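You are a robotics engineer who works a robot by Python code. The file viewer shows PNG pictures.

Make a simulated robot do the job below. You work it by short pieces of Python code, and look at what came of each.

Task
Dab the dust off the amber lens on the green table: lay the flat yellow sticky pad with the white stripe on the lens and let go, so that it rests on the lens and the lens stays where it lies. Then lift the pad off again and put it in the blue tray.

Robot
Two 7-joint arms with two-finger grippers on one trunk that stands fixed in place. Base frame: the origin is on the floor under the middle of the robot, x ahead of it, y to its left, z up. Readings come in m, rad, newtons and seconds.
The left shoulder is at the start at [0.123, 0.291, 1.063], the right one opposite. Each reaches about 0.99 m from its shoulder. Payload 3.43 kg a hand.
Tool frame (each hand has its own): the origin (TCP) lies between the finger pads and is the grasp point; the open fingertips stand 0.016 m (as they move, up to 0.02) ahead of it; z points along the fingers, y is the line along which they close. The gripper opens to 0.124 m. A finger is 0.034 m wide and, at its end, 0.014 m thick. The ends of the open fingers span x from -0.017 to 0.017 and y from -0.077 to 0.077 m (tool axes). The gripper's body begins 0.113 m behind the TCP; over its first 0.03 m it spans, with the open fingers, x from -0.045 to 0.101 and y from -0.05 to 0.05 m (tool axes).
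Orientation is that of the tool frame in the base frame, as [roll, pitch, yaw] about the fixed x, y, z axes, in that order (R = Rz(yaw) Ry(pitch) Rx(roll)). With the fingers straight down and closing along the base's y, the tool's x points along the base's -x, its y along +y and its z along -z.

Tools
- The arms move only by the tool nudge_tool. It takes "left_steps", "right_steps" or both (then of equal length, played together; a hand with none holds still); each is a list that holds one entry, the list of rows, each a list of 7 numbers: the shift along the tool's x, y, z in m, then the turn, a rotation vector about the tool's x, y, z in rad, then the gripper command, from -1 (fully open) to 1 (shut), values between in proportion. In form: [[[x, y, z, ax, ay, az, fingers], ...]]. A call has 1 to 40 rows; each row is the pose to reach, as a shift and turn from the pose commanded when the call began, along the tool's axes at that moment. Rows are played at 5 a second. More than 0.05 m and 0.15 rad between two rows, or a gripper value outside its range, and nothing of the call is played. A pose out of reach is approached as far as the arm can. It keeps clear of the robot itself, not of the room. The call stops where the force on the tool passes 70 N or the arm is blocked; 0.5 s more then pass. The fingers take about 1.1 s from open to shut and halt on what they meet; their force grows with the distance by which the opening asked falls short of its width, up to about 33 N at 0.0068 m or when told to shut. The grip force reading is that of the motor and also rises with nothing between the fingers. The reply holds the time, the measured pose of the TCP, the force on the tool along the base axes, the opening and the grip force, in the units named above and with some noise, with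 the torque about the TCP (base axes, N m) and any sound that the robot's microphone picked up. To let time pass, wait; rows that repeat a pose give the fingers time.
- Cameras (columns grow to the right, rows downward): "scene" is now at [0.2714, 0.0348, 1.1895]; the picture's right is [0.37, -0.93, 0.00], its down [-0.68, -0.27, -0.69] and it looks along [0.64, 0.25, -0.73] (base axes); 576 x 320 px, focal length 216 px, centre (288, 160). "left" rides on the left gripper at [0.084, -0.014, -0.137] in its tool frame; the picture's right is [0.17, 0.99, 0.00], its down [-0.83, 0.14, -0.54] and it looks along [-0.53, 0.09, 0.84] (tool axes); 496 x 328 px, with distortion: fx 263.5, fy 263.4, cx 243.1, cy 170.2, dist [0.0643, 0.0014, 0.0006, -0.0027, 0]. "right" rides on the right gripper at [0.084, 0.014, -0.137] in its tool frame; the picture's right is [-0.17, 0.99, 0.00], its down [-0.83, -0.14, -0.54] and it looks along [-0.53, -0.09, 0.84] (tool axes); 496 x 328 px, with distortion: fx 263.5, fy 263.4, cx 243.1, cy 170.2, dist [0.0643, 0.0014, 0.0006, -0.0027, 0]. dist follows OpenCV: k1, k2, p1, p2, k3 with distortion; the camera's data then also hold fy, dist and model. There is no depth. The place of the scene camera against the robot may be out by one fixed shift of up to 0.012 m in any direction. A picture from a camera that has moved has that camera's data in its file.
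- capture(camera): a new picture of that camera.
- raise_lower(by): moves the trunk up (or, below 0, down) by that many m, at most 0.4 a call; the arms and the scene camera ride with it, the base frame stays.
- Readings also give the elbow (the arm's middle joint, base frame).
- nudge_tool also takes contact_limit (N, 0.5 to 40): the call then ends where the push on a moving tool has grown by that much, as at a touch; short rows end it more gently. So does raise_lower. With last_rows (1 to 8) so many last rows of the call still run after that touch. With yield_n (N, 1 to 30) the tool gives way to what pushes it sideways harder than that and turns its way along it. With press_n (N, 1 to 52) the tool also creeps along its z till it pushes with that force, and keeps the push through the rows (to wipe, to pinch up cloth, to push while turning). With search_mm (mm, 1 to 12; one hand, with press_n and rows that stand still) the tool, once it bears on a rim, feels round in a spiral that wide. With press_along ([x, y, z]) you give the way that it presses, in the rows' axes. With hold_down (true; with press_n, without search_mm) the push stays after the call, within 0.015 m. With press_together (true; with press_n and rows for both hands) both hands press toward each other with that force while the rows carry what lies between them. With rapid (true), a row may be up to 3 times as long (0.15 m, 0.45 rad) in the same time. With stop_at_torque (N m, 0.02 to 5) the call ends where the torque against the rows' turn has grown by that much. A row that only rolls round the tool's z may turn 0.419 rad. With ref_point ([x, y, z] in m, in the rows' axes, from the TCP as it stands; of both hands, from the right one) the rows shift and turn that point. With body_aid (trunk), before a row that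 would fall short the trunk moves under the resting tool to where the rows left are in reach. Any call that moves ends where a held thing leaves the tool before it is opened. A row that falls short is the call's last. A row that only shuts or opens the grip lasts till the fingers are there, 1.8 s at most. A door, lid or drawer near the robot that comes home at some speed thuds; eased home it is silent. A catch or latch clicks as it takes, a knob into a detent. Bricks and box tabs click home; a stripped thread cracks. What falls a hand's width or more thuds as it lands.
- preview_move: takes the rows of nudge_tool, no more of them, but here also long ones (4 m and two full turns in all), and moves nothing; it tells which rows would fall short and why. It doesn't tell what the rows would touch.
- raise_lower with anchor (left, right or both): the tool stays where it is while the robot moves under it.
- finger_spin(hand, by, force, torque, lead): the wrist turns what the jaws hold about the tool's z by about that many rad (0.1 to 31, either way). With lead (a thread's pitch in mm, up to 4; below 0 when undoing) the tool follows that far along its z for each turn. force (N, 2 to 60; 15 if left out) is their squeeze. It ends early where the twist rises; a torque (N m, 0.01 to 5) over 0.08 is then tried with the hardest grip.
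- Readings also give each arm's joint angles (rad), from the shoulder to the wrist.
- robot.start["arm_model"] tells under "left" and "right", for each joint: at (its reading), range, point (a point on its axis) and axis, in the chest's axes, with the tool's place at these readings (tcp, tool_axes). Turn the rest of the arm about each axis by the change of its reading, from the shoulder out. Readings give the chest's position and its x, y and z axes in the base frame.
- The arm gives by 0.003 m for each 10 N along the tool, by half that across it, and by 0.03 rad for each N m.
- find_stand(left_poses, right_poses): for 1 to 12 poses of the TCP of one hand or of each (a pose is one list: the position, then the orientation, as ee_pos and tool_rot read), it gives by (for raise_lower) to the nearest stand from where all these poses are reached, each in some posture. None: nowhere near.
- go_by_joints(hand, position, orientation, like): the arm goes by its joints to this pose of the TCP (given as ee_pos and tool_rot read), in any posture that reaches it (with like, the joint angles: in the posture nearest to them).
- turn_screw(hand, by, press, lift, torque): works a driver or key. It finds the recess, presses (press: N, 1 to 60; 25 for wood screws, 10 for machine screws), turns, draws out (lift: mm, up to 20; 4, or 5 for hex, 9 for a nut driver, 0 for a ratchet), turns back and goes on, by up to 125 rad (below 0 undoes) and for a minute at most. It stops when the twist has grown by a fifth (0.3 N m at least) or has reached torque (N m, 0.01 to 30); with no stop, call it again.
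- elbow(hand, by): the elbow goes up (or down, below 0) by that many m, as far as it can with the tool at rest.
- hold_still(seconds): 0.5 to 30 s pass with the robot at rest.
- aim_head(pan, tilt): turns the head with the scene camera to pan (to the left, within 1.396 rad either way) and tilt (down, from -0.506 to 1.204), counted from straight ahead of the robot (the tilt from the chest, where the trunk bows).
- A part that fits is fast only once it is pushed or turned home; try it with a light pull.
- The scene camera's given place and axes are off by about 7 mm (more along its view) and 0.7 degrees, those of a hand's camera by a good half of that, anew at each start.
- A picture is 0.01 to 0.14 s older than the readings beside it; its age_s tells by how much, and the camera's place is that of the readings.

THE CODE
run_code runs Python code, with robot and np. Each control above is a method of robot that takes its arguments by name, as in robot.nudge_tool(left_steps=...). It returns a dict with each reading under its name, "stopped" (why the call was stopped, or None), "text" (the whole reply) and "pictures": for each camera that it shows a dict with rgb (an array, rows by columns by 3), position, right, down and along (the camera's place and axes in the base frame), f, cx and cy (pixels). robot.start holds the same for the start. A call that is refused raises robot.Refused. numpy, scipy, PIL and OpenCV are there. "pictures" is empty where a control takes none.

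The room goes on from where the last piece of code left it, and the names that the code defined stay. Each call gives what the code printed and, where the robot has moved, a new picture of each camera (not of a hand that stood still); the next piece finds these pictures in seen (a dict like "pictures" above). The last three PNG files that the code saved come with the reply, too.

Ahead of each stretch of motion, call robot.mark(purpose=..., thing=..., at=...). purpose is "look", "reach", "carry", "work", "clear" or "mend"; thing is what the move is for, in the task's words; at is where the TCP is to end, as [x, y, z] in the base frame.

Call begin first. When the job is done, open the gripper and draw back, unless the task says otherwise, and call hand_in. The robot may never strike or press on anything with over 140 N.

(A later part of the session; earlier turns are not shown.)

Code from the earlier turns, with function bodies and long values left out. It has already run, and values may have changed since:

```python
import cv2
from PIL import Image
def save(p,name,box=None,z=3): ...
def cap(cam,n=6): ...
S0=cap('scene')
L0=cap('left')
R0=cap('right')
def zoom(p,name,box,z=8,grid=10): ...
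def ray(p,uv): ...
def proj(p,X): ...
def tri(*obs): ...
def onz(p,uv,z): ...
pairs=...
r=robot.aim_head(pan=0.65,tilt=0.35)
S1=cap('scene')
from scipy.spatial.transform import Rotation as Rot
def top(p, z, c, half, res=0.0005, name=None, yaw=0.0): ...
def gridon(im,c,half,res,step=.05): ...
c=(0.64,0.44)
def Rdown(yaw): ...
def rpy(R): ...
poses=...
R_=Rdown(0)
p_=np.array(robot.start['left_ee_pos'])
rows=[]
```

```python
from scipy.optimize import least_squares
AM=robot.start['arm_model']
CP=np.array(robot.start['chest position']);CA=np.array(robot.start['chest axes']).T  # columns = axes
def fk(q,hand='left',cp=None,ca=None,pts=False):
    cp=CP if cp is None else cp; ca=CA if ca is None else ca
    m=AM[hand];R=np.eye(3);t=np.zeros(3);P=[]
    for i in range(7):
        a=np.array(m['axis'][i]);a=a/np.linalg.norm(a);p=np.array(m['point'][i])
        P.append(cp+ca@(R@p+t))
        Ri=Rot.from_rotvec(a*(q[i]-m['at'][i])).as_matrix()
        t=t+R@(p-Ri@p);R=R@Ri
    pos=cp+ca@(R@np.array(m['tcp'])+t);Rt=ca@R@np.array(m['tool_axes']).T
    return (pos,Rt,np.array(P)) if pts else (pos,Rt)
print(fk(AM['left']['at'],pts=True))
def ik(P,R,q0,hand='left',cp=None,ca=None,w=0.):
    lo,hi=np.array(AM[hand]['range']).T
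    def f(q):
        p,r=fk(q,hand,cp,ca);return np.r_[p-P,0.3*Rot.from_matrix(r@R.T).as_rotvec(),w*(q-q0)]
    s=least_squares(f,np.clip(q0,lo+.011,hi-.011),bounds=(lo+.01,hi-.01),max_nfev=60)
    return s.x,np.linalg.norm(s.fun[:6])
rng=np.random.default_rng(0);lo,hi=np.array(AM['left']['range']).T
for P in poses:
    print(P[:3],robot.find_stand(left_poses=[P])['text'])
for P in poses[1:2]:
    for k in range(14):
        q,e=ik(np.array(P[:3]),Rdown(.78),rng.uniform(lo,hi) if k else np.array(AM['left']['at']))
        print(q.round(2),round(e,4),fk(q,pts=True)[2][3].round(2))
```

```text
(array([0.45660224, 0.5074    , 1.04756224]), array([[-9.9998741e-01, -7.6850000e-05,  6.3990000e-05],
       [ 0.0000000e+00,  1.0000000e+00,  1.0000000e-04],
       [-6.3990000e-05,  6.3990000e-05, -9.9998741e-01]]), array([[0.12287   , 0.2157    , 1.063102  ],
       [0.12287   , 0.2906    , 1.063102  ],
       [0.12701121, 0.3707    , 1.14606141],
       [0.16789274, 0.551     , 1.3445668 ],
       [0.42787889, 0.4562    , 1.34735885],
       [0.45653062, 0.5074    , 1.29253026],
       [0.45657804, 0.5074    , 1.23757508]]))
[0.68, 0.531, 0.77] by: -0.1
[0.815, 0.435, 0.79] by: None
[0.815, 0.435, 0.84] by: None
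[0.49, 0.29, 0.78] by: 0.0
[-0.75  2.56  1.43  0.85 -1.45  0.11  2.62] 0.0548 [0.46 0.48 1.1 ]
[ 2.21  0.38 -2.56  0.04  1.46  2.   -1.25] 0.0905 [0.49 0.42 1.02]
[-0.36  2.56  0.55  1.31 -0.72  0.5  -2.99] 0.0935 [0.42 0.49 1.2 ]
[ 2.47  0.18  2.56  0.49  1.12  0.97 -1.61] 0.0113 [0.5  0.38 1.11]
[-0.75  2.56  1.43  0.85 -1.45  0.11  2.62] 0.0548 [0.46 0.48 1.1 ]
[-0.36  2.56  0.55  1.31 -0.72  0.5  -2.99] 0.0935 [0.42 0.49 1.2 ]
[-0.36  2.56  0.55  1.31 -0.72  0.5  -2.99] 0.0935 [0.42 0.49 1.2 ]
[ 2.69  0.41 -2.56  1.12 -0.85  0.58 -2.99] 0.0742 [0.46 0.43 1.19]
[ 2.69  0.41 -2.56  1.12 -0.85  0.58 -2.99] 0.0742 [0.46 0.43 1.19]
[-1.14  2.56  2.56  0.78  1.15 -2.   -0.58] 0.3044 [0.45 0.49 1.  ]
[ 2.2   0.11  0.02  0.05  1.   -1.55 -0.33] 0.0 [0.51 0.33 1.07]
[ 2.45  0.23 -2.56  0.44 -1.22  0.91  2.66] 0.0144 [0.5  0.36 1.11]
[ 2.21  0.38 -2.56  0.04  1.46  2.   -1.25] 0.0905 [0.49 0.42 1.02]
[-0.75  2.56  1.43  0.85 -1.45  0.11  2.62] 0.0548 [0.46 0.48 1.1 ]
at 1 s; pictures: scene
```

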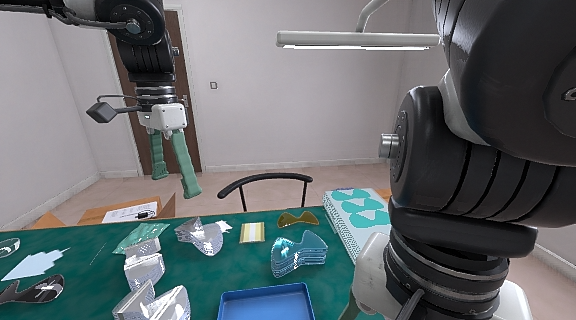

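```python
def Rt(yaw,tilt):  # tilt>0: fingers point away from robot
    return Rot.from_euler('z',yaw).as_matrix()@Rot.from_euler('y',-tilt).as_matrix()@np.diag([-1.,1,-1])
print(Rt(0,.3)[:,2])
qs=np.array([-0.5,2.5,1.2,1.2,-1.4,0.3,2.2])
for yaw in (0.78,0.4,0.,-0.3):
  for tl in (0,10,15,20,25,30):
    out=[]
    for off in (0,0.015,0.03):
        P=np.array([0.815-off*np.cos(yaw),0.435-off*np.sin(yaw),0.80])
        q,e=ik(P,Rt(yaw,np.radians(tl)),qs,w=1e-4)
        out.append(round(e,3))
    print(yaw,tl,out,q.round(2))
for z in (0.85,0.95,1.05,1.2,1.35):
    res=[]
    for x in (0.9,0.95,1.0,1.05,1.1):
        res.append(robot.find_stand(left_poses=[[x,0.35,z,*rpy(Rt(0,1.5))]])['text'])
    print(z,res)
```

```text
[ 0.29552021  0.         -0.95533649]
0.78 0 [np.float64(0.055), np.float64(0.049), np.float64(0.043)] [-0.7   2.56  1.36  0.94 -1.46  0.17  2.71]
0.78 10 [np.float64(0.034), np.float64(0.029), np.float64(0.025)] [-0.72  2.56  1.42  1.03 -1.46 -0.02  2.79]
0.78 15 [np.float64(0.025), np.float64(0.021), np.float64(0.017)] [-0.73  2.56  1.43  1.09 -1.46 -0.12  2.84]
0.78 20 [np.float64(0.017), np.float64(0.014), np.float64(0.011)] [-0.74  2.56  1.44  1.15 -1.46 -0.21  2.9 ]
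0.78 25 [np.float64(0.011), np.float64(0.009), np.float64(0.007)] [-0.75  2.56  1.44  1.21 -1.46 -0.31  2.96]
0.78 30 [np.float64(0.006), np.float64(0.005), np.float64(0.007)] [-0.77  2.56  1.45  1.26 -1.46 -0.4   2.99]
0.4 0 [np.float64(0.055), np.float64(0.047), np.float64(0.038)] [-0.69  2.56  1.33  0.93 -1.46  0.19  2.32]
0.4 10 [np.float64(0.023), np.float64(0.015), np.float64(0.007)] [-0.73  2.56  1.44  0.97 -1.46  0.    2.36]
0.4 15 [np.float64(0.008), np.float64(0.0), np.float64(0.0)] [-0.64  2.54  1.22  1.13 -1.31  0.06  2.5 ]
0.4 20 [np.float64(0.0), np.float64(0.0), np.float64(0.0)] [-0.62  2.49  1.2   1.27 -1.25 -0.04  2.59]
0.4 25 [np.float64(0.0), np.float64(0.0), np.float64(0.0)] [-0.65  2.44  1.26  1.38 -1.24 -0.18  2.63]
0.4 30 [np.float64(0.0), np.float64(0.0), np.float64(0.0)] [-0.62  2.41  1.21  1.48 -1.18 -0.27  2.69]
0.0 0 [np.float64(0.055), np.float64(0.045), np.float64(0.036)] [-0.69  2.56  1.31  0.9  -1.46  0.21  1.89]
0.0 10 [np.float64(0.018), np.float64(0.007), np.float64(0.0)] [-0.63  2.55  1.16  0.99 -1.3   0.25  1.99]
0.0 15 [np.float64(0.0), np.float64(0.0), np.float64(0.0)] [-0.6   2.47  1.15  1.17 -1.2   0.17  2.09]
0.0 20 [np.float64(0.0), np.float64(0.0), np.float64(0.0)] [-0.6   2.39  1.18  1.3  -1.13  0.06  2.14]
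0.0 25 [np.float64(0.0), np.float64(0.0), np.float64(0.0)] [-0.6   2.32  1.19  1.42 -1.06 -0.04  2.18]
0.0 30 [np.float64(0.0), np.float64(0.0), np.float64(0.0)] [-0.61  2.26  1.2   1.52 -0.99 -0.13  2.2 ]
-0.3 0 [np.float64(0.055), np.float64(0.045), np.float64(0.036)] [-0.69  2.56  1.3   0.88 -1.46  0.22  1.56]
-0.3 10 [np.float64(0.017), np.float64(0.007), np.float64(0.0)] [-0.62  2.55  1.11  0.94 -1.26  0.35  1.65]
-0.3 15 [np.float64(0.0), np.float64(0.0), np.float64(0.0)] [-0.58  2.45  1.1   1.12 -1.14  0.29  1.75]
-0.3 20 [np.float64(0.0), np.float64(0.0), np.float64(0.0)] [-0.56  2.37  1.07  1.25 -1.03  0.23  1.82]
-0.3 25 [np.float64(0.0), np.float64(0.0), np.float64(0.0)] [-0.6   2.28  1.17  1.35 -0.99  0.13  1.82]
-0.3 30 [np.float64(0.0), np.float64(0.0), np.float64(0.0)] [-0.61  2.21  1.18  1.44 -0.9   0.06  1.82]
0.85 ['by: 0.0', 'by: -0.1', 'by: -0.2', 'by: -0.2', 'by: -0.2']
0.95 ['by: 0.0', 'by: 0.0', 'by: -0.2', 'by: -0.2', 'by: -0.2']
1.05 ['by: 0.0', 'by: 0.0', 'by: -0.1', 'by: -0.1', 'by: None']
1.2 ['by: 0.0', 'by: 0.0', 'by: 0.0', 'by: 0.0', 'by: None']
1.35 ['by: 0.1', 'by: 0.2', 'by: 0.2', 'by: None', 'by: None']
at 1 s; pictures: scene
```

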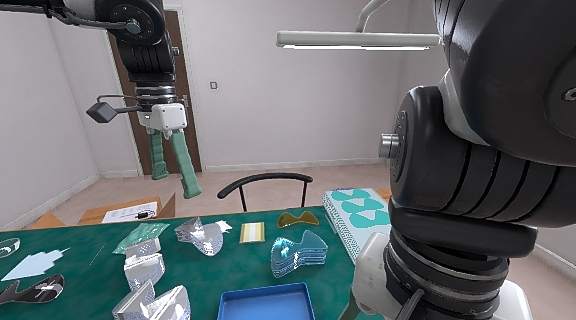

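```python
def prev(ps,p0=p_,R0_=R_):
    rows=[[*(R0_.T@(np.array(P)-p0)),*Rot.from_matrix(R0_.T@R).as_rotvec(),-1] for P,R in ps]
    return robot.preview_move(left_steps=[rows])['text']
for tl in (8,10,12,15,20):
  for yaw in (0.4,0.2,0.0,-0.2):
    t=np.radians(tl)
    ps=[([0.65,0.50,0.85],Rt(.78,t)),([0.683,0.534,0.77],Rt(.78,t)),([0.683,0.534,0.83],Rt(.78,t)),([0.82,0.435,0.83],Rt(yaw,t)),([0.82,0.435,0.79],Rt(yaw,t)),([0.80,0.44,0.86],Rt(yaw,t)),([0.5,0.29,0.86],Rt(.78,t)),([0.5,0.29,0.775],Rt(.78,t))]
    print(tl,yaw,prev(ps)[:170])
```

```text
8 0.4 left hand would fall short: row 4, 5, 6, 7, 8 (row 4: joint 2, 5 at its end (1 is at the shoulder); short by 0.063 m and 0.14 rad; another posture of the arm reaches the 
8 0.2 left hand would fall short: row 4, 5, 6, 7, 8 (row 4: joint 2, 5 at its end (1 is at the shoulder); short by 0.055 m and 0.175 rad; another posture of the arm reaches the
8 0.0 left hand would fall short: row 4, 5, 6, 7, 8 (row 4: joint 2, 5 at its end (1 is at the shoulder); short by 0.055 m and 0.244 rad; another posture of the arm reaches the
8 -0.2 left hand would fall short: row 4, 5, 6, 7, 8 (row 4: joint 2, 5 at its end (1 is at the shoulder); short by 0.05 m and 0.279 rad; another posture of the arm reaches the 
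10 0.4 left hand would fall short: row 4, 5, 6, 7, 8 (row 4: joint 2, 5 at its end (1 is at the shoulder); short by 0.053 m and 0.105 rad; another posture of the arm reaches the
10 0.2 left hand would fall short: row 4, 5, 6, 7, 8 (row 4: joint 2, 5 at its end (1 is at the shoulder); short by 0.043 m and 0.14 rad; another posture of the arm reaches the 
10 0.0 left hand would fall short: row 4, 5, 6, 7, 8 (row 4: joint 2, 5 at its end (1 is at the shoulder); short by 0.04 m and 0.175 rad; another posture of the arm reaches the 
10 -0.2 left hand would fall short: row 4, 5, 6, 7, 8 (row 4: joint 2, 5 at its end (1 is at the shoulder); short by 0.037 m and 0.209 rad; another posture of the arm reaches the
12 0.4 left hand would fall short: row 4, 5, 6, 7, 8 (row 4: joint 2, 5 at its end (1 is at the shoulder); short by 0.04 m and 0.087 rad; another posture of the arm reaches the 
12 0.2 left hand would fall short: row 4, 5, 6, 7, 8 (row 4: joint 2, 5 at its end (1 is at the shoulder); short by 0.031 m and 0.105 rad; another posture of the arm reaches the
12 0.0 left hand would fall short: row 4, 5, 6, 7, 8 (row 4: joint 2, 5 at its end (1 is at the shoulder); short by 0.025 m and 0.105 rad; another posture of the arm reaches the
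12 -0.2 left hand would fall short: row 4, 5, 6, 7, 8 (row 4: joint 2, 5 at its end (1 is at the shoulder); short by 0.023 m and 0.122 rad; another posture of the arm reaches the
15 0.4 left hand would fall short: row 1, 4, 5, 6, 7, 8 (row 1: joint 5, 7 at its end (1 is at the shoulder); short by 0.004 m and 0.017 rad; another posture of the arm reaches 
15 0.2 left hand would fall short: row 1, 4, 5, 7, 8 (row 1: joint 5, 7 at its end (1 is at the shoulder); short by 0.004 m and 0.017 rad; another posture of the arm reaches the
15 0.0 left hand would fall short: row 1, 4, 7, 8 (row 1: joint 5, 7 at its end (1 is at the shoulder); short by 0.004 m and 0.017 rad; another posture of the arm reaches the la
15 -0.2 left hand would fall short: row 1, 4, 7, 8 (row 1: joint 5, 7 at its end (1 is at the shoulder); short by 0.004 m and 0.017 rad; another posture of the arm reaches the la
20 0.4 left hand would fall short: row 1, 7, 8 (row 1: joint 5, 7 at its end (1 is at the shoulder); short by 0.032 m and 0.105 rad; another posture of the arm reaches the last 
20 0.2 left hand would fall short: row 1, 7, 8 (row 1: joint 5, 7 at its end (1 is at the shoulder); short by 0.032 m and 0.105 rad; another posture of the arm reaches the last 
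20 0.0 left hand would fall short: row 1, 7, 8 (row 1: joint 5, 7 at its end (1 is at the shoulder); short by 0.032 m and 0.105 rad; another posture of the arm reaches the last 
20 -0.2 left hand would fall short: row 1, 7, 8 (row 1: joint 5, 7 at its end (1 is at the shoulder); short by 0.032 m and 0.105 rad; another posture of the arm reaches the last
at 1 s; pictures: scene
```

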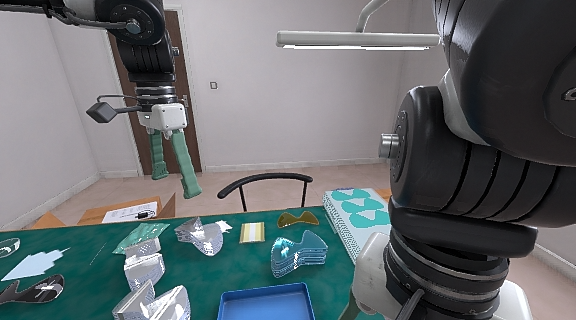

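```python
def Rf(yaw,t): return Rt(yaw,t)@np.diag([-1.,-1,1])   # camera on the far side
import re
for name,RR in (('flip',Rf),('norm',Rt)):
 for tl in (13,16,20):
  for yaw,ty in ((0.0,.78),(0.,.55),(-0.3,-2.36)):
    t=np.radians(tl)
    mid=[([0.55,0.5,0.95],Rt(-1.2,0))] if name=='flip' else [([0.55,0.5,0.95],Rt(.3,.1))]
    ps=mid+[([0.66,0.51,0.83],RR(.78,t)),([0.683,0.534,0.77],RR(.78,t)),([0.683,0.534,0.82],RR(.78,t)),([0.815,0.435,0.82],RR(yaw,t)),([0.815,0.435,0.79],RR(yaw,t)),([0.72,0.48,0.84],RR(yaw,t)),([0.6,0.42,0.85],RR((yaw+ty)/2,t)),([0.5,0.29,0.83],RR(ty,t)),([0.5,0.29,0.775],RR(ty,t))]
    print(name,tl,yaw,ty,prev(ps)[:230])
```

```text
flip 13 0.0 0.78 left hand would fall short: row 5, 6, 7, 8 (row 5: joint 2, 5 at its end (1 is at the shoulder); short by 0.121 m and 3.979 rad; another posture of the arm reaches the last pose; with body_aid the robot looks for a place from whic
flip 13 0.0 0.55 left hand would fall short: row 5, 6, 7, 8 (row 5: joint 2, 5 at its end (1 is at the shoulder); short by 0.121 m and 3.979 rad; another posture of the arm reaches the last pose; with body_aid the robot looks for a place from whic
flip 13 -0.3 -2.36 left hand would fall short: row 5, 6, 7, 8, 9, 10 (row 5: joint 2, 5 at its end (1 is at the shoulder); short by 0.122 m and 3.822 rad; another posture of the arm reaches the last pose; with body_aid the robot looks for a place fr
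flip 16 0.0 0.78 left hand would fall short: row 5, 6, 7, 8 (row 5: joint 2, 5 at its end (1 is at the shoulder); short by 0.123 m and 4.067 rad; another posture of the arm reaches the last pose; with body_aid the robot looks for a place from whic
flip 16 0.0 0.55 left hand would fall short: row 5, 6, 7, 8 (row 5: joint 2, 5 at its end (1 is at the shoulder); short by 0.123 m and 4.067 rad; another posture of the arm reaches the last pose; with body_aid the robot looks for a place from whic
flip 16 -0.3 -2.36 left hand would fall short: row 5, 6, 7, 8, 9, 10 (row 5: joint 2, 5 at its end (1 is at the shoulder); short by 0.124 m and 3.875 rad; another posture of the arm reaches the last pose; with body_aid the robot looks for a place fr
flip 20 0.0 0.78 left hand would fall short: row 5, 6, 7, 8, 10 (row 5: joint 2, 5 at its end (1 is at the shoulder); short by 0.126 m and 4.171 rad; another posture of the arm reaches the last pose; with body_aid the robot looks for a place from 
flip 20 0.0 0.55 left hand would fall short: row 5, 6, 7, 8 (row 5: joint 2, 5 at its end (1 is at the shoulder); short by 0.126 m and 4.171 rad; another posture of the arm reaches the last pose; with body_aid the robot looks for a place from whic
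flip 20 -0.3 -2.36 left hand would fall short: row 5, 6, 7, 8, 9, 10 (row 5: joint 2, 5 at its end (1 is at the shoulder); short by 0.127 m and 3.979 rad; another posture of the arm reaches the last pose; with body_aid the robot looks for a place fr
norm 13 0.0 0.78 left hand would fall short: row 5, 6, 9, 10 (row 5: joint 2, 5 at its end (1 is at the shoulder); short by 0.01 m and 0.035 rad; another posture of the arm reaches the last pose; with body_aid the robot looks for a place from whic
norm 13 0.0 0.55 left hand would fall short: row 5, 6, 9, 10 (row 5: joint 2, 5 at its end (1 is at the shoulder); short by 0.01 m and 0.035 rad; another posture of the arm reaches the last pose; with body_aid the robot looks for a place from whic
norm 13 -0.3 -2.36 left hand would fall short: row 5, 6 (row 5: joint 2 at its end (1 is at the shoulder); short by 0.01 m and 0.052 rad; another posture of the arm reaches the last pose; with body_aid the robot looks for a place from which the rows
norm 16 0.0 0.78 left hand would fall short: row 9, 10 (row 9: joint 5, 7 at its end (1 is at the shoulder); short by 0.156 m and 0.367 rad; another posture of the arm reaches the last pose; with body_aid the robot looks for a place from which the
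norm 16 0.0 0.55 left hand would fall short: row 9, 10 (row 9: joint 5, 7 at its end (1 is at the shoulder); short by 0.131 m and 0.227 rad; another posture of the arm reaches the last pose; with body_aid the robot looks for a place from which the
norm 16 -0.3 -2.36 every row is in reach
norm 20 0.0 0.78 left hand would fall short: row 2, 9, 10 (row 2: joint 5, 7 at its end (1 is at the shoulder); short by 0.009 m and 0.035 rad; another posture of the arm reaches the last pose; with body_aid the robot looks for a place from which 
norm 20 0.0 0.55 left hand would fall short: row 2, 9, 10 (row 2: joint 5, 7 at its end (1 is at the shoulder); short by 0.009 m and 0.035 rad; another posture of the arm reaches the last pose; with body_aid the robot looks for a place from which 
norm 20 -0.3 -2.36 left hand would fall short: row 2 (row 2: joint 5, 7 at its end (1 is at the shoulder); short by 0.009 m and 0.035 rad; another posture of the arm reaches the last pose; with body_aid the robot looks for a place from which the row
at 1 s; pictures: scene
```

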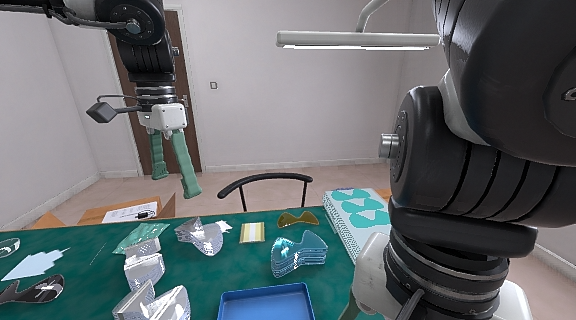

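```python
from scipy.optimize import minimize
def best(P,R,q0):
    q,e=ik(np.array(P),R,q0,w=1e-4)
    def eq(x):
        p,r=fk(x[:7]);return np.r_[p-P,0.3*Rot.from_matrix(r@R.T).as_rotvec()]
    s=minimize(lambda x:-x[7],np.r_[q,0],constraints=[{'type':'eq','fun':eq},{'type':'ineq','fun':lambda x:np.r_[x[:7]-lo-x[7],hi-x[:7]-x[7]]}],method='SLSQP')
    return s.x[:7].round(2),round(s.x[7],3),fk(s.x[:7],pts=True)[2][3].round(2)
for tl in (14,17):
  t=np.radians(tl)
  for nm,P,R,q7 in [('pad n',[.68,.531,.77],Rt(.78,t),2.8),('pad f',[.68,.531,.77],Rf(.78,t),-.3),('hov f',[.67,.52,.85],Rf(.78,t),-.3),
                  ('lens f0',[.815,.435,.81],Rf(0,t),-1),('lens f-.3',[.815,.435,.81],Rf(-.3,t),-1),('lens f.2',[.815,.435,.81],Rf(.2,t),-1),
                  ('tray f',[.49,.30,.78],Rf(.78,t),0),('tray f .6',[.49,.30,.78],Rf(.6,t),0),('tray n',[.49,.3,.78],Rt(-2.36,t),0)]:
    print(tl,nm,best(P,R,np.array([-0.3,2.4,.9,1.4,-1.3,0.3,q7])))
print('tray FL',tri((S1,(221.5,293)),(L0,(174.5,66))),'FR',tri((S1,(305,284)),(L0,(87,135))))
for uv in [(174.5,66),(87,135),(8,68)]: print(onz(L0,uv,.778))
for uv in [(175.5,181.5),(180,226)]: print(onz(S0,uv,.778))
print('blue stack',tri((S0,(245,114)),(L0,(126,212))),tri((S0,(242,125)),(R0,(474,240))),tri((S0,(246,114)),(R0,(475,265))))
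zoom(S1,'a.png',(165,200,345,320),8)
```

```text
14 pad n (array([-0.58,  2.22,  1.15,  1.47, -1.34, -0.04,  2.88]), np.float64(0.122), array([0.37, 0.58, 1.12]))
14 pad f (array([-0.42,  2.28,  0.85,  1.51, -1.18,  0.07, -0.19]), np.float64(0.287), array([0.37, 0.57, 1.16]))
14 hov f (array([-0.2 ,  2.33,  0.73,  1.57, -1.23,  0.2 , -0.14]), np.float64(0.238), array([0.36, 0.56, 1.22]))
14 lens f0 (array([-0.73,  2.58,  1.45,  0.83, -1.38,  0.05, -1.3 ]), np.float64(-0.01), array([0.46, 0.47, 1.11]))
14 lens f-.3 (array([-0.7 ,  2.58,  1.35,  0.8 , -1.33,  0.21, -1.61]), np.float64(-0.01), array([0.46, 0.47, 1.11]))
14 lens f.2 (array([-0.74,  2.59,  1.47,  0.82, -1.41, -0.01, -1.09]), np.float64(-0.029), array([0.47, 0.46, 1.11]))
14 tray f (array([-0.42,  2.48,  1.11,  2.39, -1.38, -0.04,  0.87]), np.float64(0.083), array([0.42, 0.5 , 1.19]))
14 tray f .6 (array([-0.42,  2.44,  1.11,  2.42, -1.37, -0.07,  0.69]), np.float64(0.098), array([0.41, 0.52, 1.19]))
14 tray n (array([-0.4 ,  2.27,  1.02,  2.09, -1.17,  0.4 ,  0.4 ]), np.float64(0.292), array([0.37, 0.57, 1.17]))
17 pad n (array([-0.63,  2.19,  1.23,  1.52, -1.37, -0.14,  2.91]), np.float64(0.095), array([0.37, 0.59, 1.11]))
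17 pad f (array([-0.41,  2.27,  0.85,  1.56, -1.17,  0.  , -0.15]), np.float64(0.296), array([0.37, 0.57, 1.16]))
17 hov f (array([-0.18,  2.32,  0.73,  1.63, -1.22,  0.14, -0.1 ]), np.float64(0.247), array([0.35, 0.56, 1.22]))
17 lens f0 (array([-0.75,  2.51,  1.51,  0.95, -1.35, -0.02, -1.25]), np.float64(0.057), array([0.45, 0.49, 1.1 ]))
17 lens f-.3 (array([-0.73,  2.5 ,  1.44,  0.91, -1.31,  0.12, -1.58]), np.float64(0.063), array([0.45, 0.49, 1.11]))
17 lens f.2 (array([-0.76,  2.53,  1.53,  0.95, -1.39, -0.09, -1.04]), np.float64(0.032), array([0.45, 0.48, 1.1 ]))
17 tray f (array([-0.43,  2.52,  1.12,  2.41, -1.42, -0.07,  0.94]), np.float64(0.043), array([0.43, 0.49, 1.19]))
17 tray f .6 (array([-0.38,  2.5 ,  1.05,  2.45, -1.35, -0.12,  0.76]), np.float64(0.066), array([0.42, 0.5 , 1.2 ]))
17 tray n (array([-0.41,  2.27,  1.02,  2.05, -1.17,  0.45,  0.36]), np.float64(0.301), array([0.37, 0.57, 1.17]))
tray FL (array([0.4688, 0.4096, 0.7775]), [0.0004, 0.0004]) FR (array([0.6061, 0.27  , 0.7747]), [0.0008, 0.0008])
[0.46911476 0.40961225 0.778     ]
[0.6032983  0.27218485 0.778     ]
[0.51545911 0.18505919 0.778     ]
[0.46628532 0.40323996 0.778     ]
[0.37902475 0.31459752 0.778     ]
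blue stack (array([0.7137, 0.3446, 0.8288]), [0.0017, 0.0017]) (array([0.5958, 0.2733, 0.8927]), [0.0022, 0.0022]) (array([0.6335, 0.2829, 0.8952]), [0.003, 0.003])
at 1 s; pictures: a.png
```

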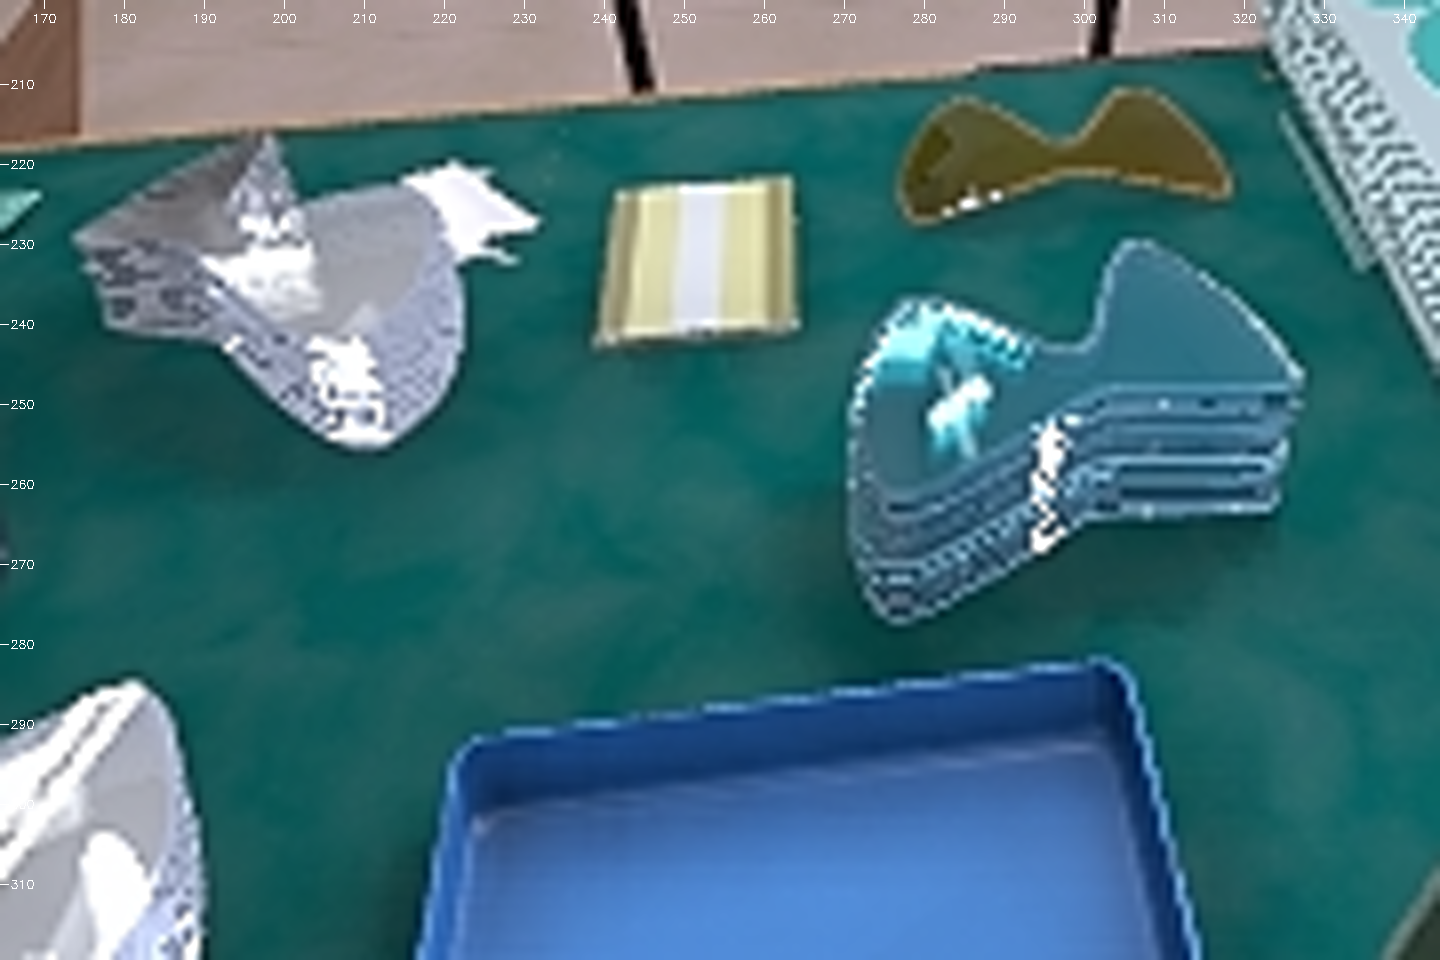

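```python
from scipy.spatial.transform import Slerp
from scipy.interpolate import CubicSpline
st={'p':np.array(robot.start['left_ee_pos']),'R':Rot.from_euler('xyz',robot.start['left_tool_rot']).as_matrix(),'g':-1.}
def rows_of(ps):
    return [[*map(float,st['R'].T@(np.array(P)-st['p'])),*map(float,Rot.from_matrix(st['R'].T@R).as_rotvec()),float(g)] for P,R,g in ps]
def steps(ps):
    a=[(st['p'],st['R'],0)]+list(ps)
    return max(np.linalg.norm(np.array(a[i+1][0])-a[i][0]) for i in range(len(ps))),max(Rot.from_matrix(a[i][1].T@a[i+1][1]).magnitude() for i in range(len(ps)))
def show(r):
    print('stopped',r['stopped'])
    for l in r['text'].split('\n'):
        if not l.startswith(('right_','head','chest axes','trunk')): print(l)
def play(ps,**k):
    r=robot.nudge_tool(left_steps=[rows_of(ps)],**k)
    if r['stopped']: st['p']=np.array(r['left_ee_pos'])
    else: st['p']=np.array(ps[-1][0],float);st['R']=ps[-1][1]
    st['g']=ps[-1][2];show(r);return r
def ease(n):
    s=np.arange(1,n+1)/n;return s*s*(3-2*s)
def bez(C,s):
    C=[np.array(c,float) for c in C]
    while len(C)>1:C=[a*(1-s)+b*s for a,b in zip(C,C[1:])]
    return C[0]
TL=np.radians(15.5)
Rg=Rf(0.775,TL)
Rc=Rdown(0).T@np.array([L0['right'],L0['down'],L0['along']]).T; tc=np.array([0.084,-0.014,-0.137])
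def vcam(P,R):
    p=dict(L0);p['position']=np.array(P)+R@tc;p['right'],p['down'],p['along']=(R@Rc).T;return p
LP=np.array([[0.7518,0.4728,0.7523],[0.8489,0.371,0.7548],[0.818,0.4378,0.7728],[0.8749,0.4414,0.7723],[0.8235,0.4993,0.7689]])
for H in ([0.675,0.526,0.82],[0.672,0.523,0.84],[0.66,0.52,0.88]):
    print(H,proj(vcam(H,Rg),LP).round().tolist())
H=np.array([0.675,0.526,0.825])
sl=Slerp([0,1],Rot.from_matrix([st['R'],Rg]))
ps=[(bez([st['p'],[0.56,0.515,0.93],[0.66,0.522,0.90],H],s),sl(s).as_matrix(),-1) for s in ease(25)]
print(steps(ps),robot.preview_move(left_steps=[rows_of(ps)])['text'])
q=np.array(AM['left']['at'])
for P,R,g in ps[::3]:
    q,e=ik(P,R,q,w=1e-3);print(P.round(3),q.round(2),round(e,4),fk(q,pts=True)[2][[3,4,5]].round(2).tolist())
```

```text
[0.675, 0.526, 0.82] [[348.0, 140.0], [508.0, 166.0], [458.0, 129.0], [536.0, 75.0], [428.0, 55.0]]
[0.672, 0.523, 0.84] [[340.0, 131.0], [487.0, 155.0], [440.0, 120.0], [509.0, 71.0], [412.0, 52.0]]
[0.66, 0.52, 0.88] [[333.0, 116.0], [461.0, 137.0], [419.0, 106.0], [476.0, 63.0], [394.0, 46.0]]
(np.float64(0.020226207001419045), 0.1423969843747566) every row is in reach
[0.458 0.509 1.046] [ 0.64  2.37  0.29  1.88 -1.46  0.82  2.07] 0.0 [[0.17, 0.55, 1.34], [0.43, 0.46, 1.35], [0.46, 0.51, 1.29]]
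[0.478 0.51  1.025] [ 0.56  2.38  0.3   1.87 -1.39  0.77  1.96] 0.0 [[0.19, 0.55, 1.34], [0.45, 0.46, 1.33], [0.48, 0.5, 1.27]]
[0.515 0.512 0.989] [ 0.43  2.42  0.3   1.84 -1.28  0.7   1.74] 0.0 [[0.23, 0.54, 1.34], [0.49, 0.45, 1.29], [0.52, 0.5, 1.23]]
[0.561 0.515 0.95 ] [ 0.28  2.48  0.29  1.77 -1.15  0.63  1.42] 0.0 [[0.28, 0.52, 1.33], [0.53, 0.44, 1.25], [0.56, 0.49, 1.19]]
[0.606 0.519 0.915] [ 0.15  2.55  0.26  1.71 -1.01  0.56  1.07] 0.0 [[0.32, 0.5, 1.32], [0.56, 0.44, 1.22], [0.6, 0.48, 1.16]]
[0.642 0.522 0.883] [ 0.04  2.56  0.29  1.65 -0.96  0.47  0.68] 0.0 [[0.34, 0.5, 1.3], [0.59, 0.44, 1.18], [0.62, 0.47, 1.12]]
[0.663 0.524 0.855] [-0.02  2.56  0.28  1.63 -0.87  0.4   0.36] 0.0 [[0.36, 0.5, 1.29], [0.6, 0.44, 1.16], [0.63, 0.48, 1.09]]
[0.673 0.526 0.834] [-0.05  2.56  0.25  1.64 -0.79  0.35  0.14] 0.0 [[0.37, 0.5, 1.28], [0.6, 0.45, 1.14], [0.63, 0.48, 1.07]]
[0.675 0.526 0.825] [-0.06  2.55  0.24  1.65 -0.75  0.33  0.06] 0.0 [[0.37, 0.5, 1.28], [0.59, 0.45, 1.13], [0.63, 0.48, 1.06]]
at 1 s; pictures: scene
```

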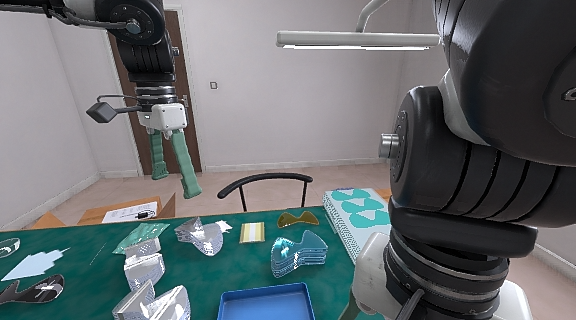

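```python
H=np.array([0.673,0.519,0.855])
print(proj(vcam(H,Rg),LP).round().tolist())
ps=[(bez([st['p'],[0.52,0.52,0.92],[0.63,0.535,0.895],H],s),sl(s).as_matrix(),-1) for s in ease(25)]
pv=robot.preview_move(left_steps=[rows_of(ps)])['text'];print(steps(ps),pv)
if pv.startswith('every'):
    robot.mark(purpose="reach",thing="the flat yellow sticky pad with the white stripe",at=H.tolist())
    r=play(ps)
    L1=cap('left');save(L1,'a.png',z=3)
    print({a:b for a,b in L1.items() if a!='rgb'})
```

```text
[[331.0, 126.0], [470.0, 149.0], [424.0, 116.0], [488.0, 69.0], [397.0, 51.0]]
(np.float64(0.018716197561551812), 0.1423969843747566) every row is in reach
stopped None
time_s: 6.8
left_ee_pos: [0.6727, 0.5185, 0.8545]
left_tool_rot: [-3.14, -0.27, 0.774]
left_contact_force: [-0.4, 0.3, -0.2]
left_torque: [-0.01, 0.0, -0.03]
left_grip_width: 0.1241
left_finger_force: 0.0
left_joint angles: [-0.101, 2.412, 0.539, 1.616, -1.075, 0.26, -0.07]
left_elbow: [0.3532, 0.5327, 1.2536]
left joints allow a turn about the tool's z of: [2.967, -3.142]
chest position: [0.1074, -0.0005, 1.0764]
{'position': array([0.6945, 0.5588, 1.0091]), 'right': array([ 0.8032, -0.5941,  0.0424]), 'down': array([-0.5776, -0.7595,  0.2991]), 'along': array([-0.1456, -0.2647, -0.9533]), 'f': 263.5, 'cx': 243.1, 'cy': 170.2, 'fy': 263.4, 'dist': array([ 0.0643,  0.0014,  0.0006, -0.0027,  0.    ]), 'model': 'radial', 'age_s': 0.034}
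at 7 s; pictures: scene, left, a.png
```

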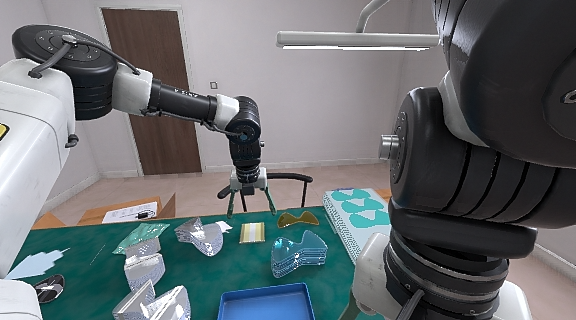

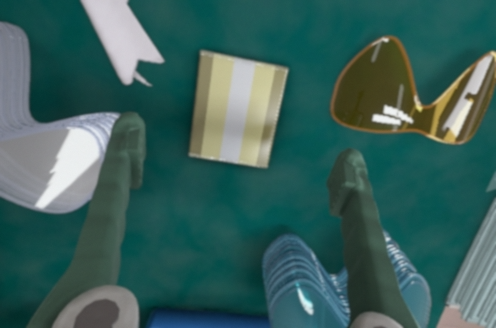

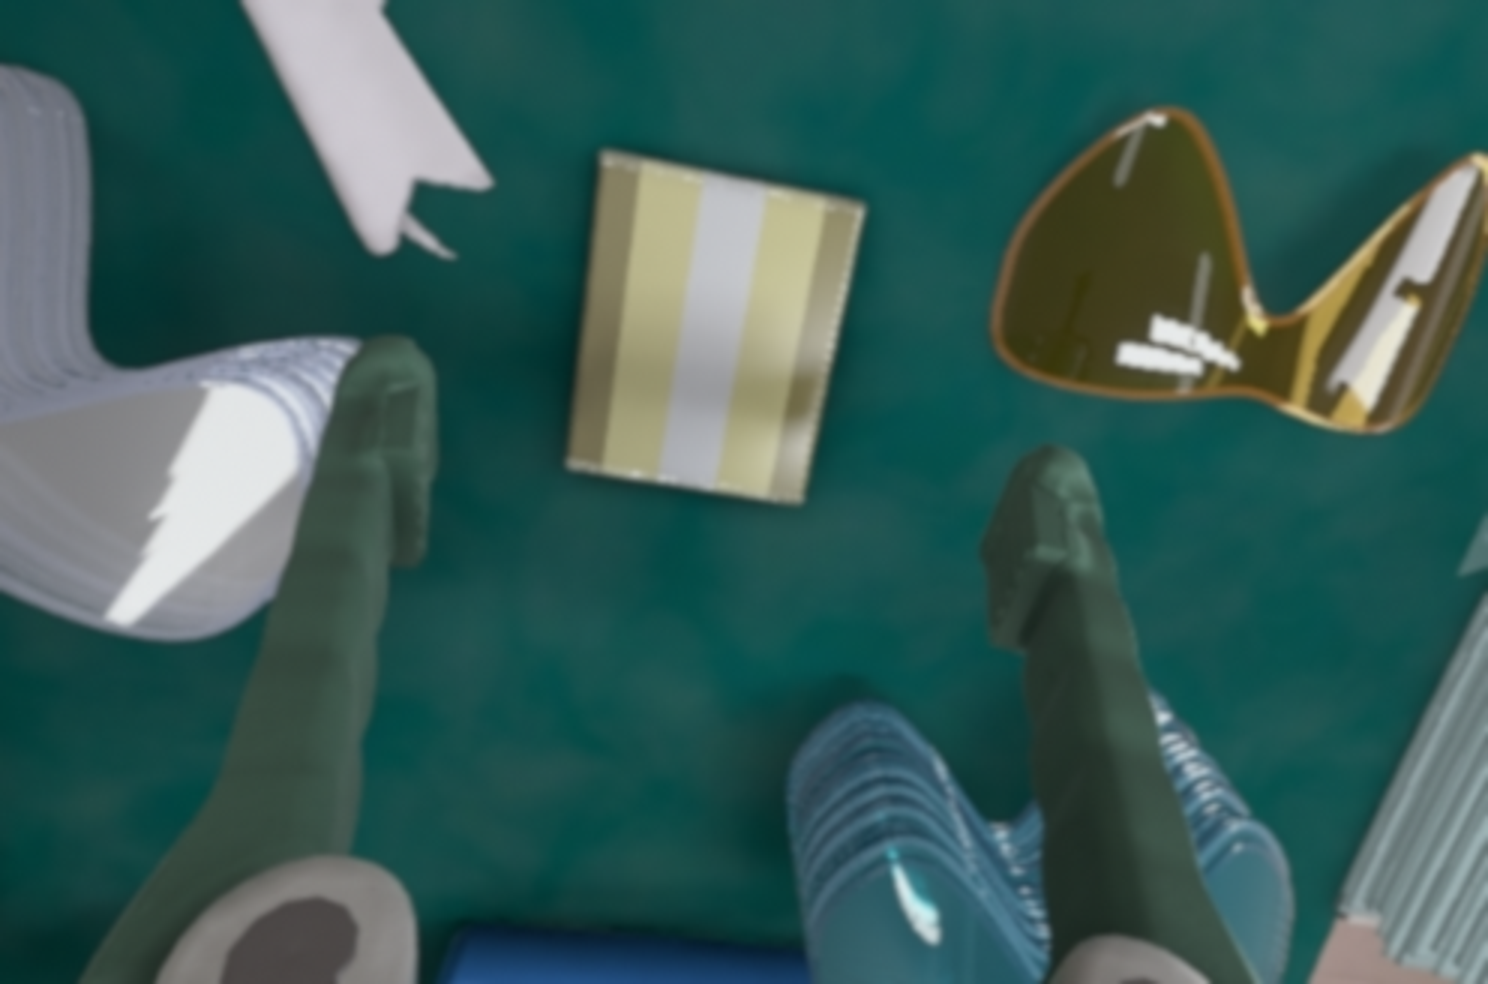

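```python
r1=r
zoom(L1,'a.png',(175,38,305,180),8)
zoom(L1,'b.png',(320,25,496,155),8)
S2=cap('scene')
c4={'NL':((188.6,155.5),(238.8,158),(181.3,138.6),(238.6,242.8)),'NR':((267.3,167.8),(205.3,177.8),(208.3,132.6),(264.3,240.6)),'FR':((288.6,67.8),(233.7,209.3),(203.6,115),(263.7,221.3)),'FL':((200.2,49.5),(266,192),(179,120.5),(241.2,222.8))}
for k,(a,b,c_,d) in c4.items(): print(k,tri((L1,a),(L0,b)),tri((L1,a),(L0,b),(S0,c_),(S1,d)),onz(L1,a,.754).round(4))
print(tri((L1,(386,39)),(L0,(215.5,228))),tri((L1,(372.5,61.5)),(L0,(202,213))))
```

```text
NL (array([0.6208, 0.5295, 0.7488]), [0.0027, 0.0027]) (array([0.6204, 0.53  , 0.7501]), [0.0023, 0.0032, 0.0012, 0.0016]) [0.6218 0.5327 0.754 ]
NR (array([0.677 , 0.4705, 0.7477]), [0.0025, 0.0025]) (array([0.6766, 0.4712, 0.7497]), [0.0024, 0.0029, 0.0017, 0.0024]) [0.6767 0.4751 0.754 ]
FR (array([0.7474, 0.5384, 0.7504]), [0.0024, 0.0024]) (array([0.7456, 0.5388, 0.7545]), [0.0023, 0.0032, 0.0016, 0.0023]) [0.7461 0.541  0.754 ]
FL (array([0.6916, 0.5974, 0.7498]), [0.0024, 0.0024]) (array([0.6903, 0.5975, 0.7536]), [0.0021, 0.0034, 0.0021, 0.0029]) [0.6914 0.5991 0.754 ]
(array([0.8454, 0.503 , 0.7162]), [0.0017, 0.0017]) (array([0.8601, 0.4695, 0.6477]), [0.0059, 0.0059])
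at 7 s; pictures: a.png, b.png
```

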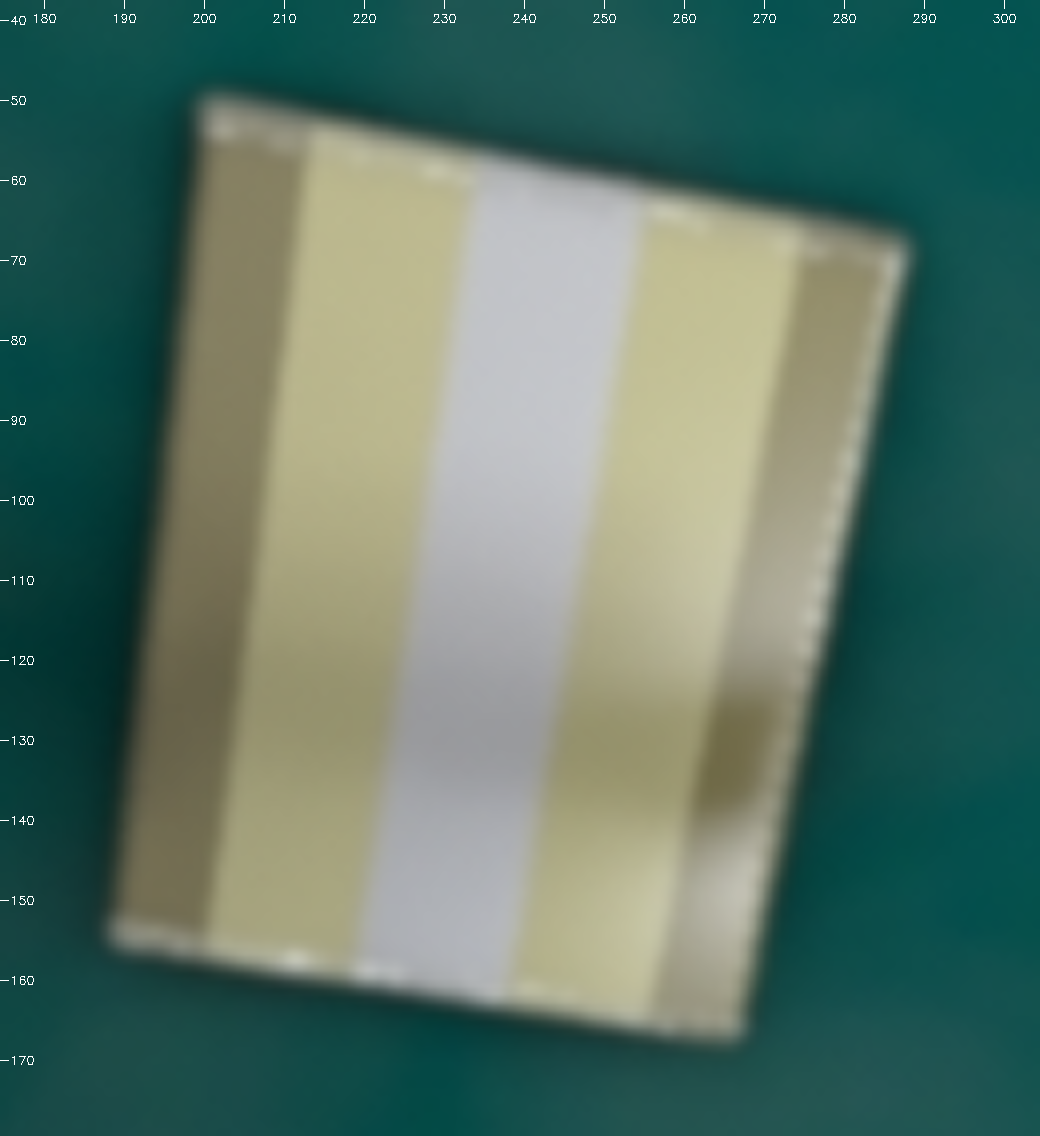

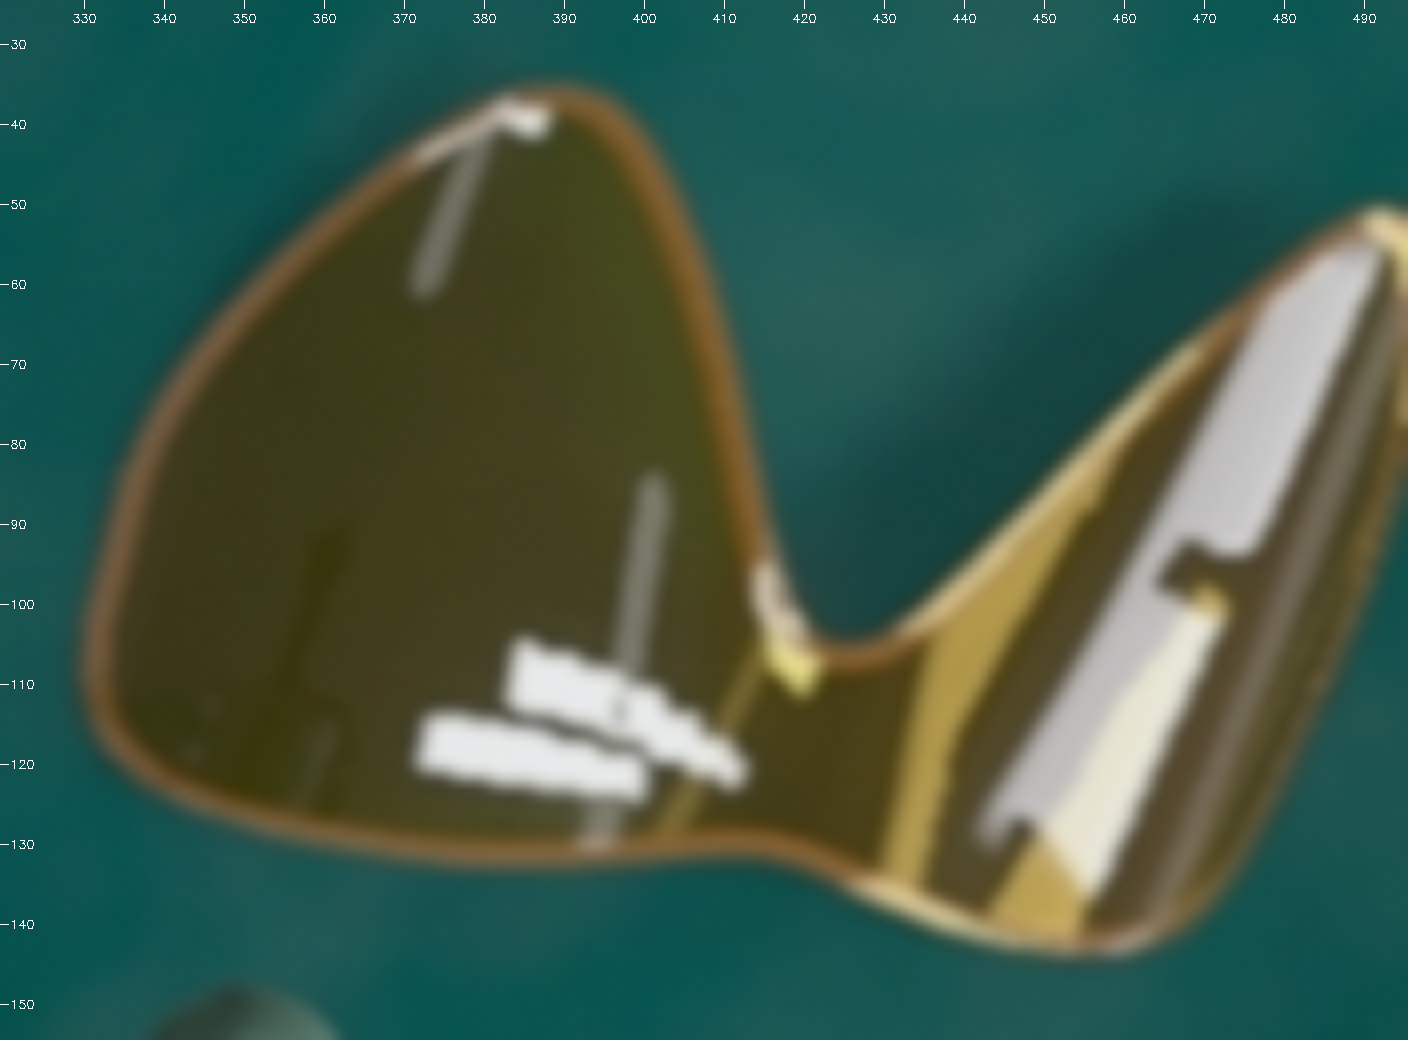

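```python
def pose(r): return np.array(r['left_ee_pos']),Rot.from_euler('xyz',r['left_tool_rot']).as_matrix()
TC=dict(L0);TC['position']=tc;TC['right'],TC['down'],TC['along']=Rc.T
def onx(p,uv,x):
    o,v=ray(p,uv);return o+v*(x-o[0])/v[0]
for uv in [(129,111.5),(351,148),(146,135),(326.5,183),(140,188),(331,214)]: print(uv,onx(TC,uv,0.015).round(4),onx(TC,uv,-0.015).round(4))
print(Rdown(0).T@(L0['position']-pose(robot.start)[0]),pose(r1)[1].T@(L1['position']-pose(r1)[0]))
# mirror picture of the fingers about the tool's y=0 plane
def toolview(p,cam,half=.45,n=700):
    g=np.linspace(-1,1,2*n)*2*half*0.8;h=np.linspace(-1,1,n)*half*.8
    U,V=np.meshgrid(g,h)
    a=np.array([-.5,0,.866]);d=np.array([-.866,0,-.5]);rr=np.array([0,1.,0])
    D=a+U[...,None]*rr+V[...,None]*d
    o=np.array([.084,0,-.137]);X=o+D*((0.013-o[0])/D[...,0])[...,None]
    uv=proj(cam,X.reshape(-1,3)).reshape(n,2*n,2).astype(np.float32)
    return cv2.remap(np.clip(p['rgb']*1.8,0,255).astype(np.uint8),uv[...,0],uv[...,1],cv2.INTER_CUBIC)
im=toolview(L1,TC)
Image.fromarray(np.vstack([im,im[:,::-1]])).save('a.png')
zoom(S2,'b.png',(215,175,325,255),12)
```

```text
(129, 111.5) [ 0.015  -0.0732  0.0208] [-0.015  -0.099   0.0894]
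(351, 148) [0.015  0.0696 0.0179] [-0.015   0.1059  0.0853]
(146, 135) [ 0.015  -0.0552 -0.0063] [-0.015  -0.0731  0.0505]
(326.5, 183) [ 0.015   0.04   -0.0287] [-0.015   0.0635  0.0184]
(140, 188) [ 0.015  -0.0439 -0.0516] [-0.015  -0.0569 -0.0144]
(331, 214) [ 0.015   0.0354 -0.0524] [-0.015   0.0568 -0.0156]
[ 0.0839 -0.0151 -0.1361] [ 0.08341069 -0.01379982 -0.13730517]
at 7 s; pictures: a.png, b.png
```

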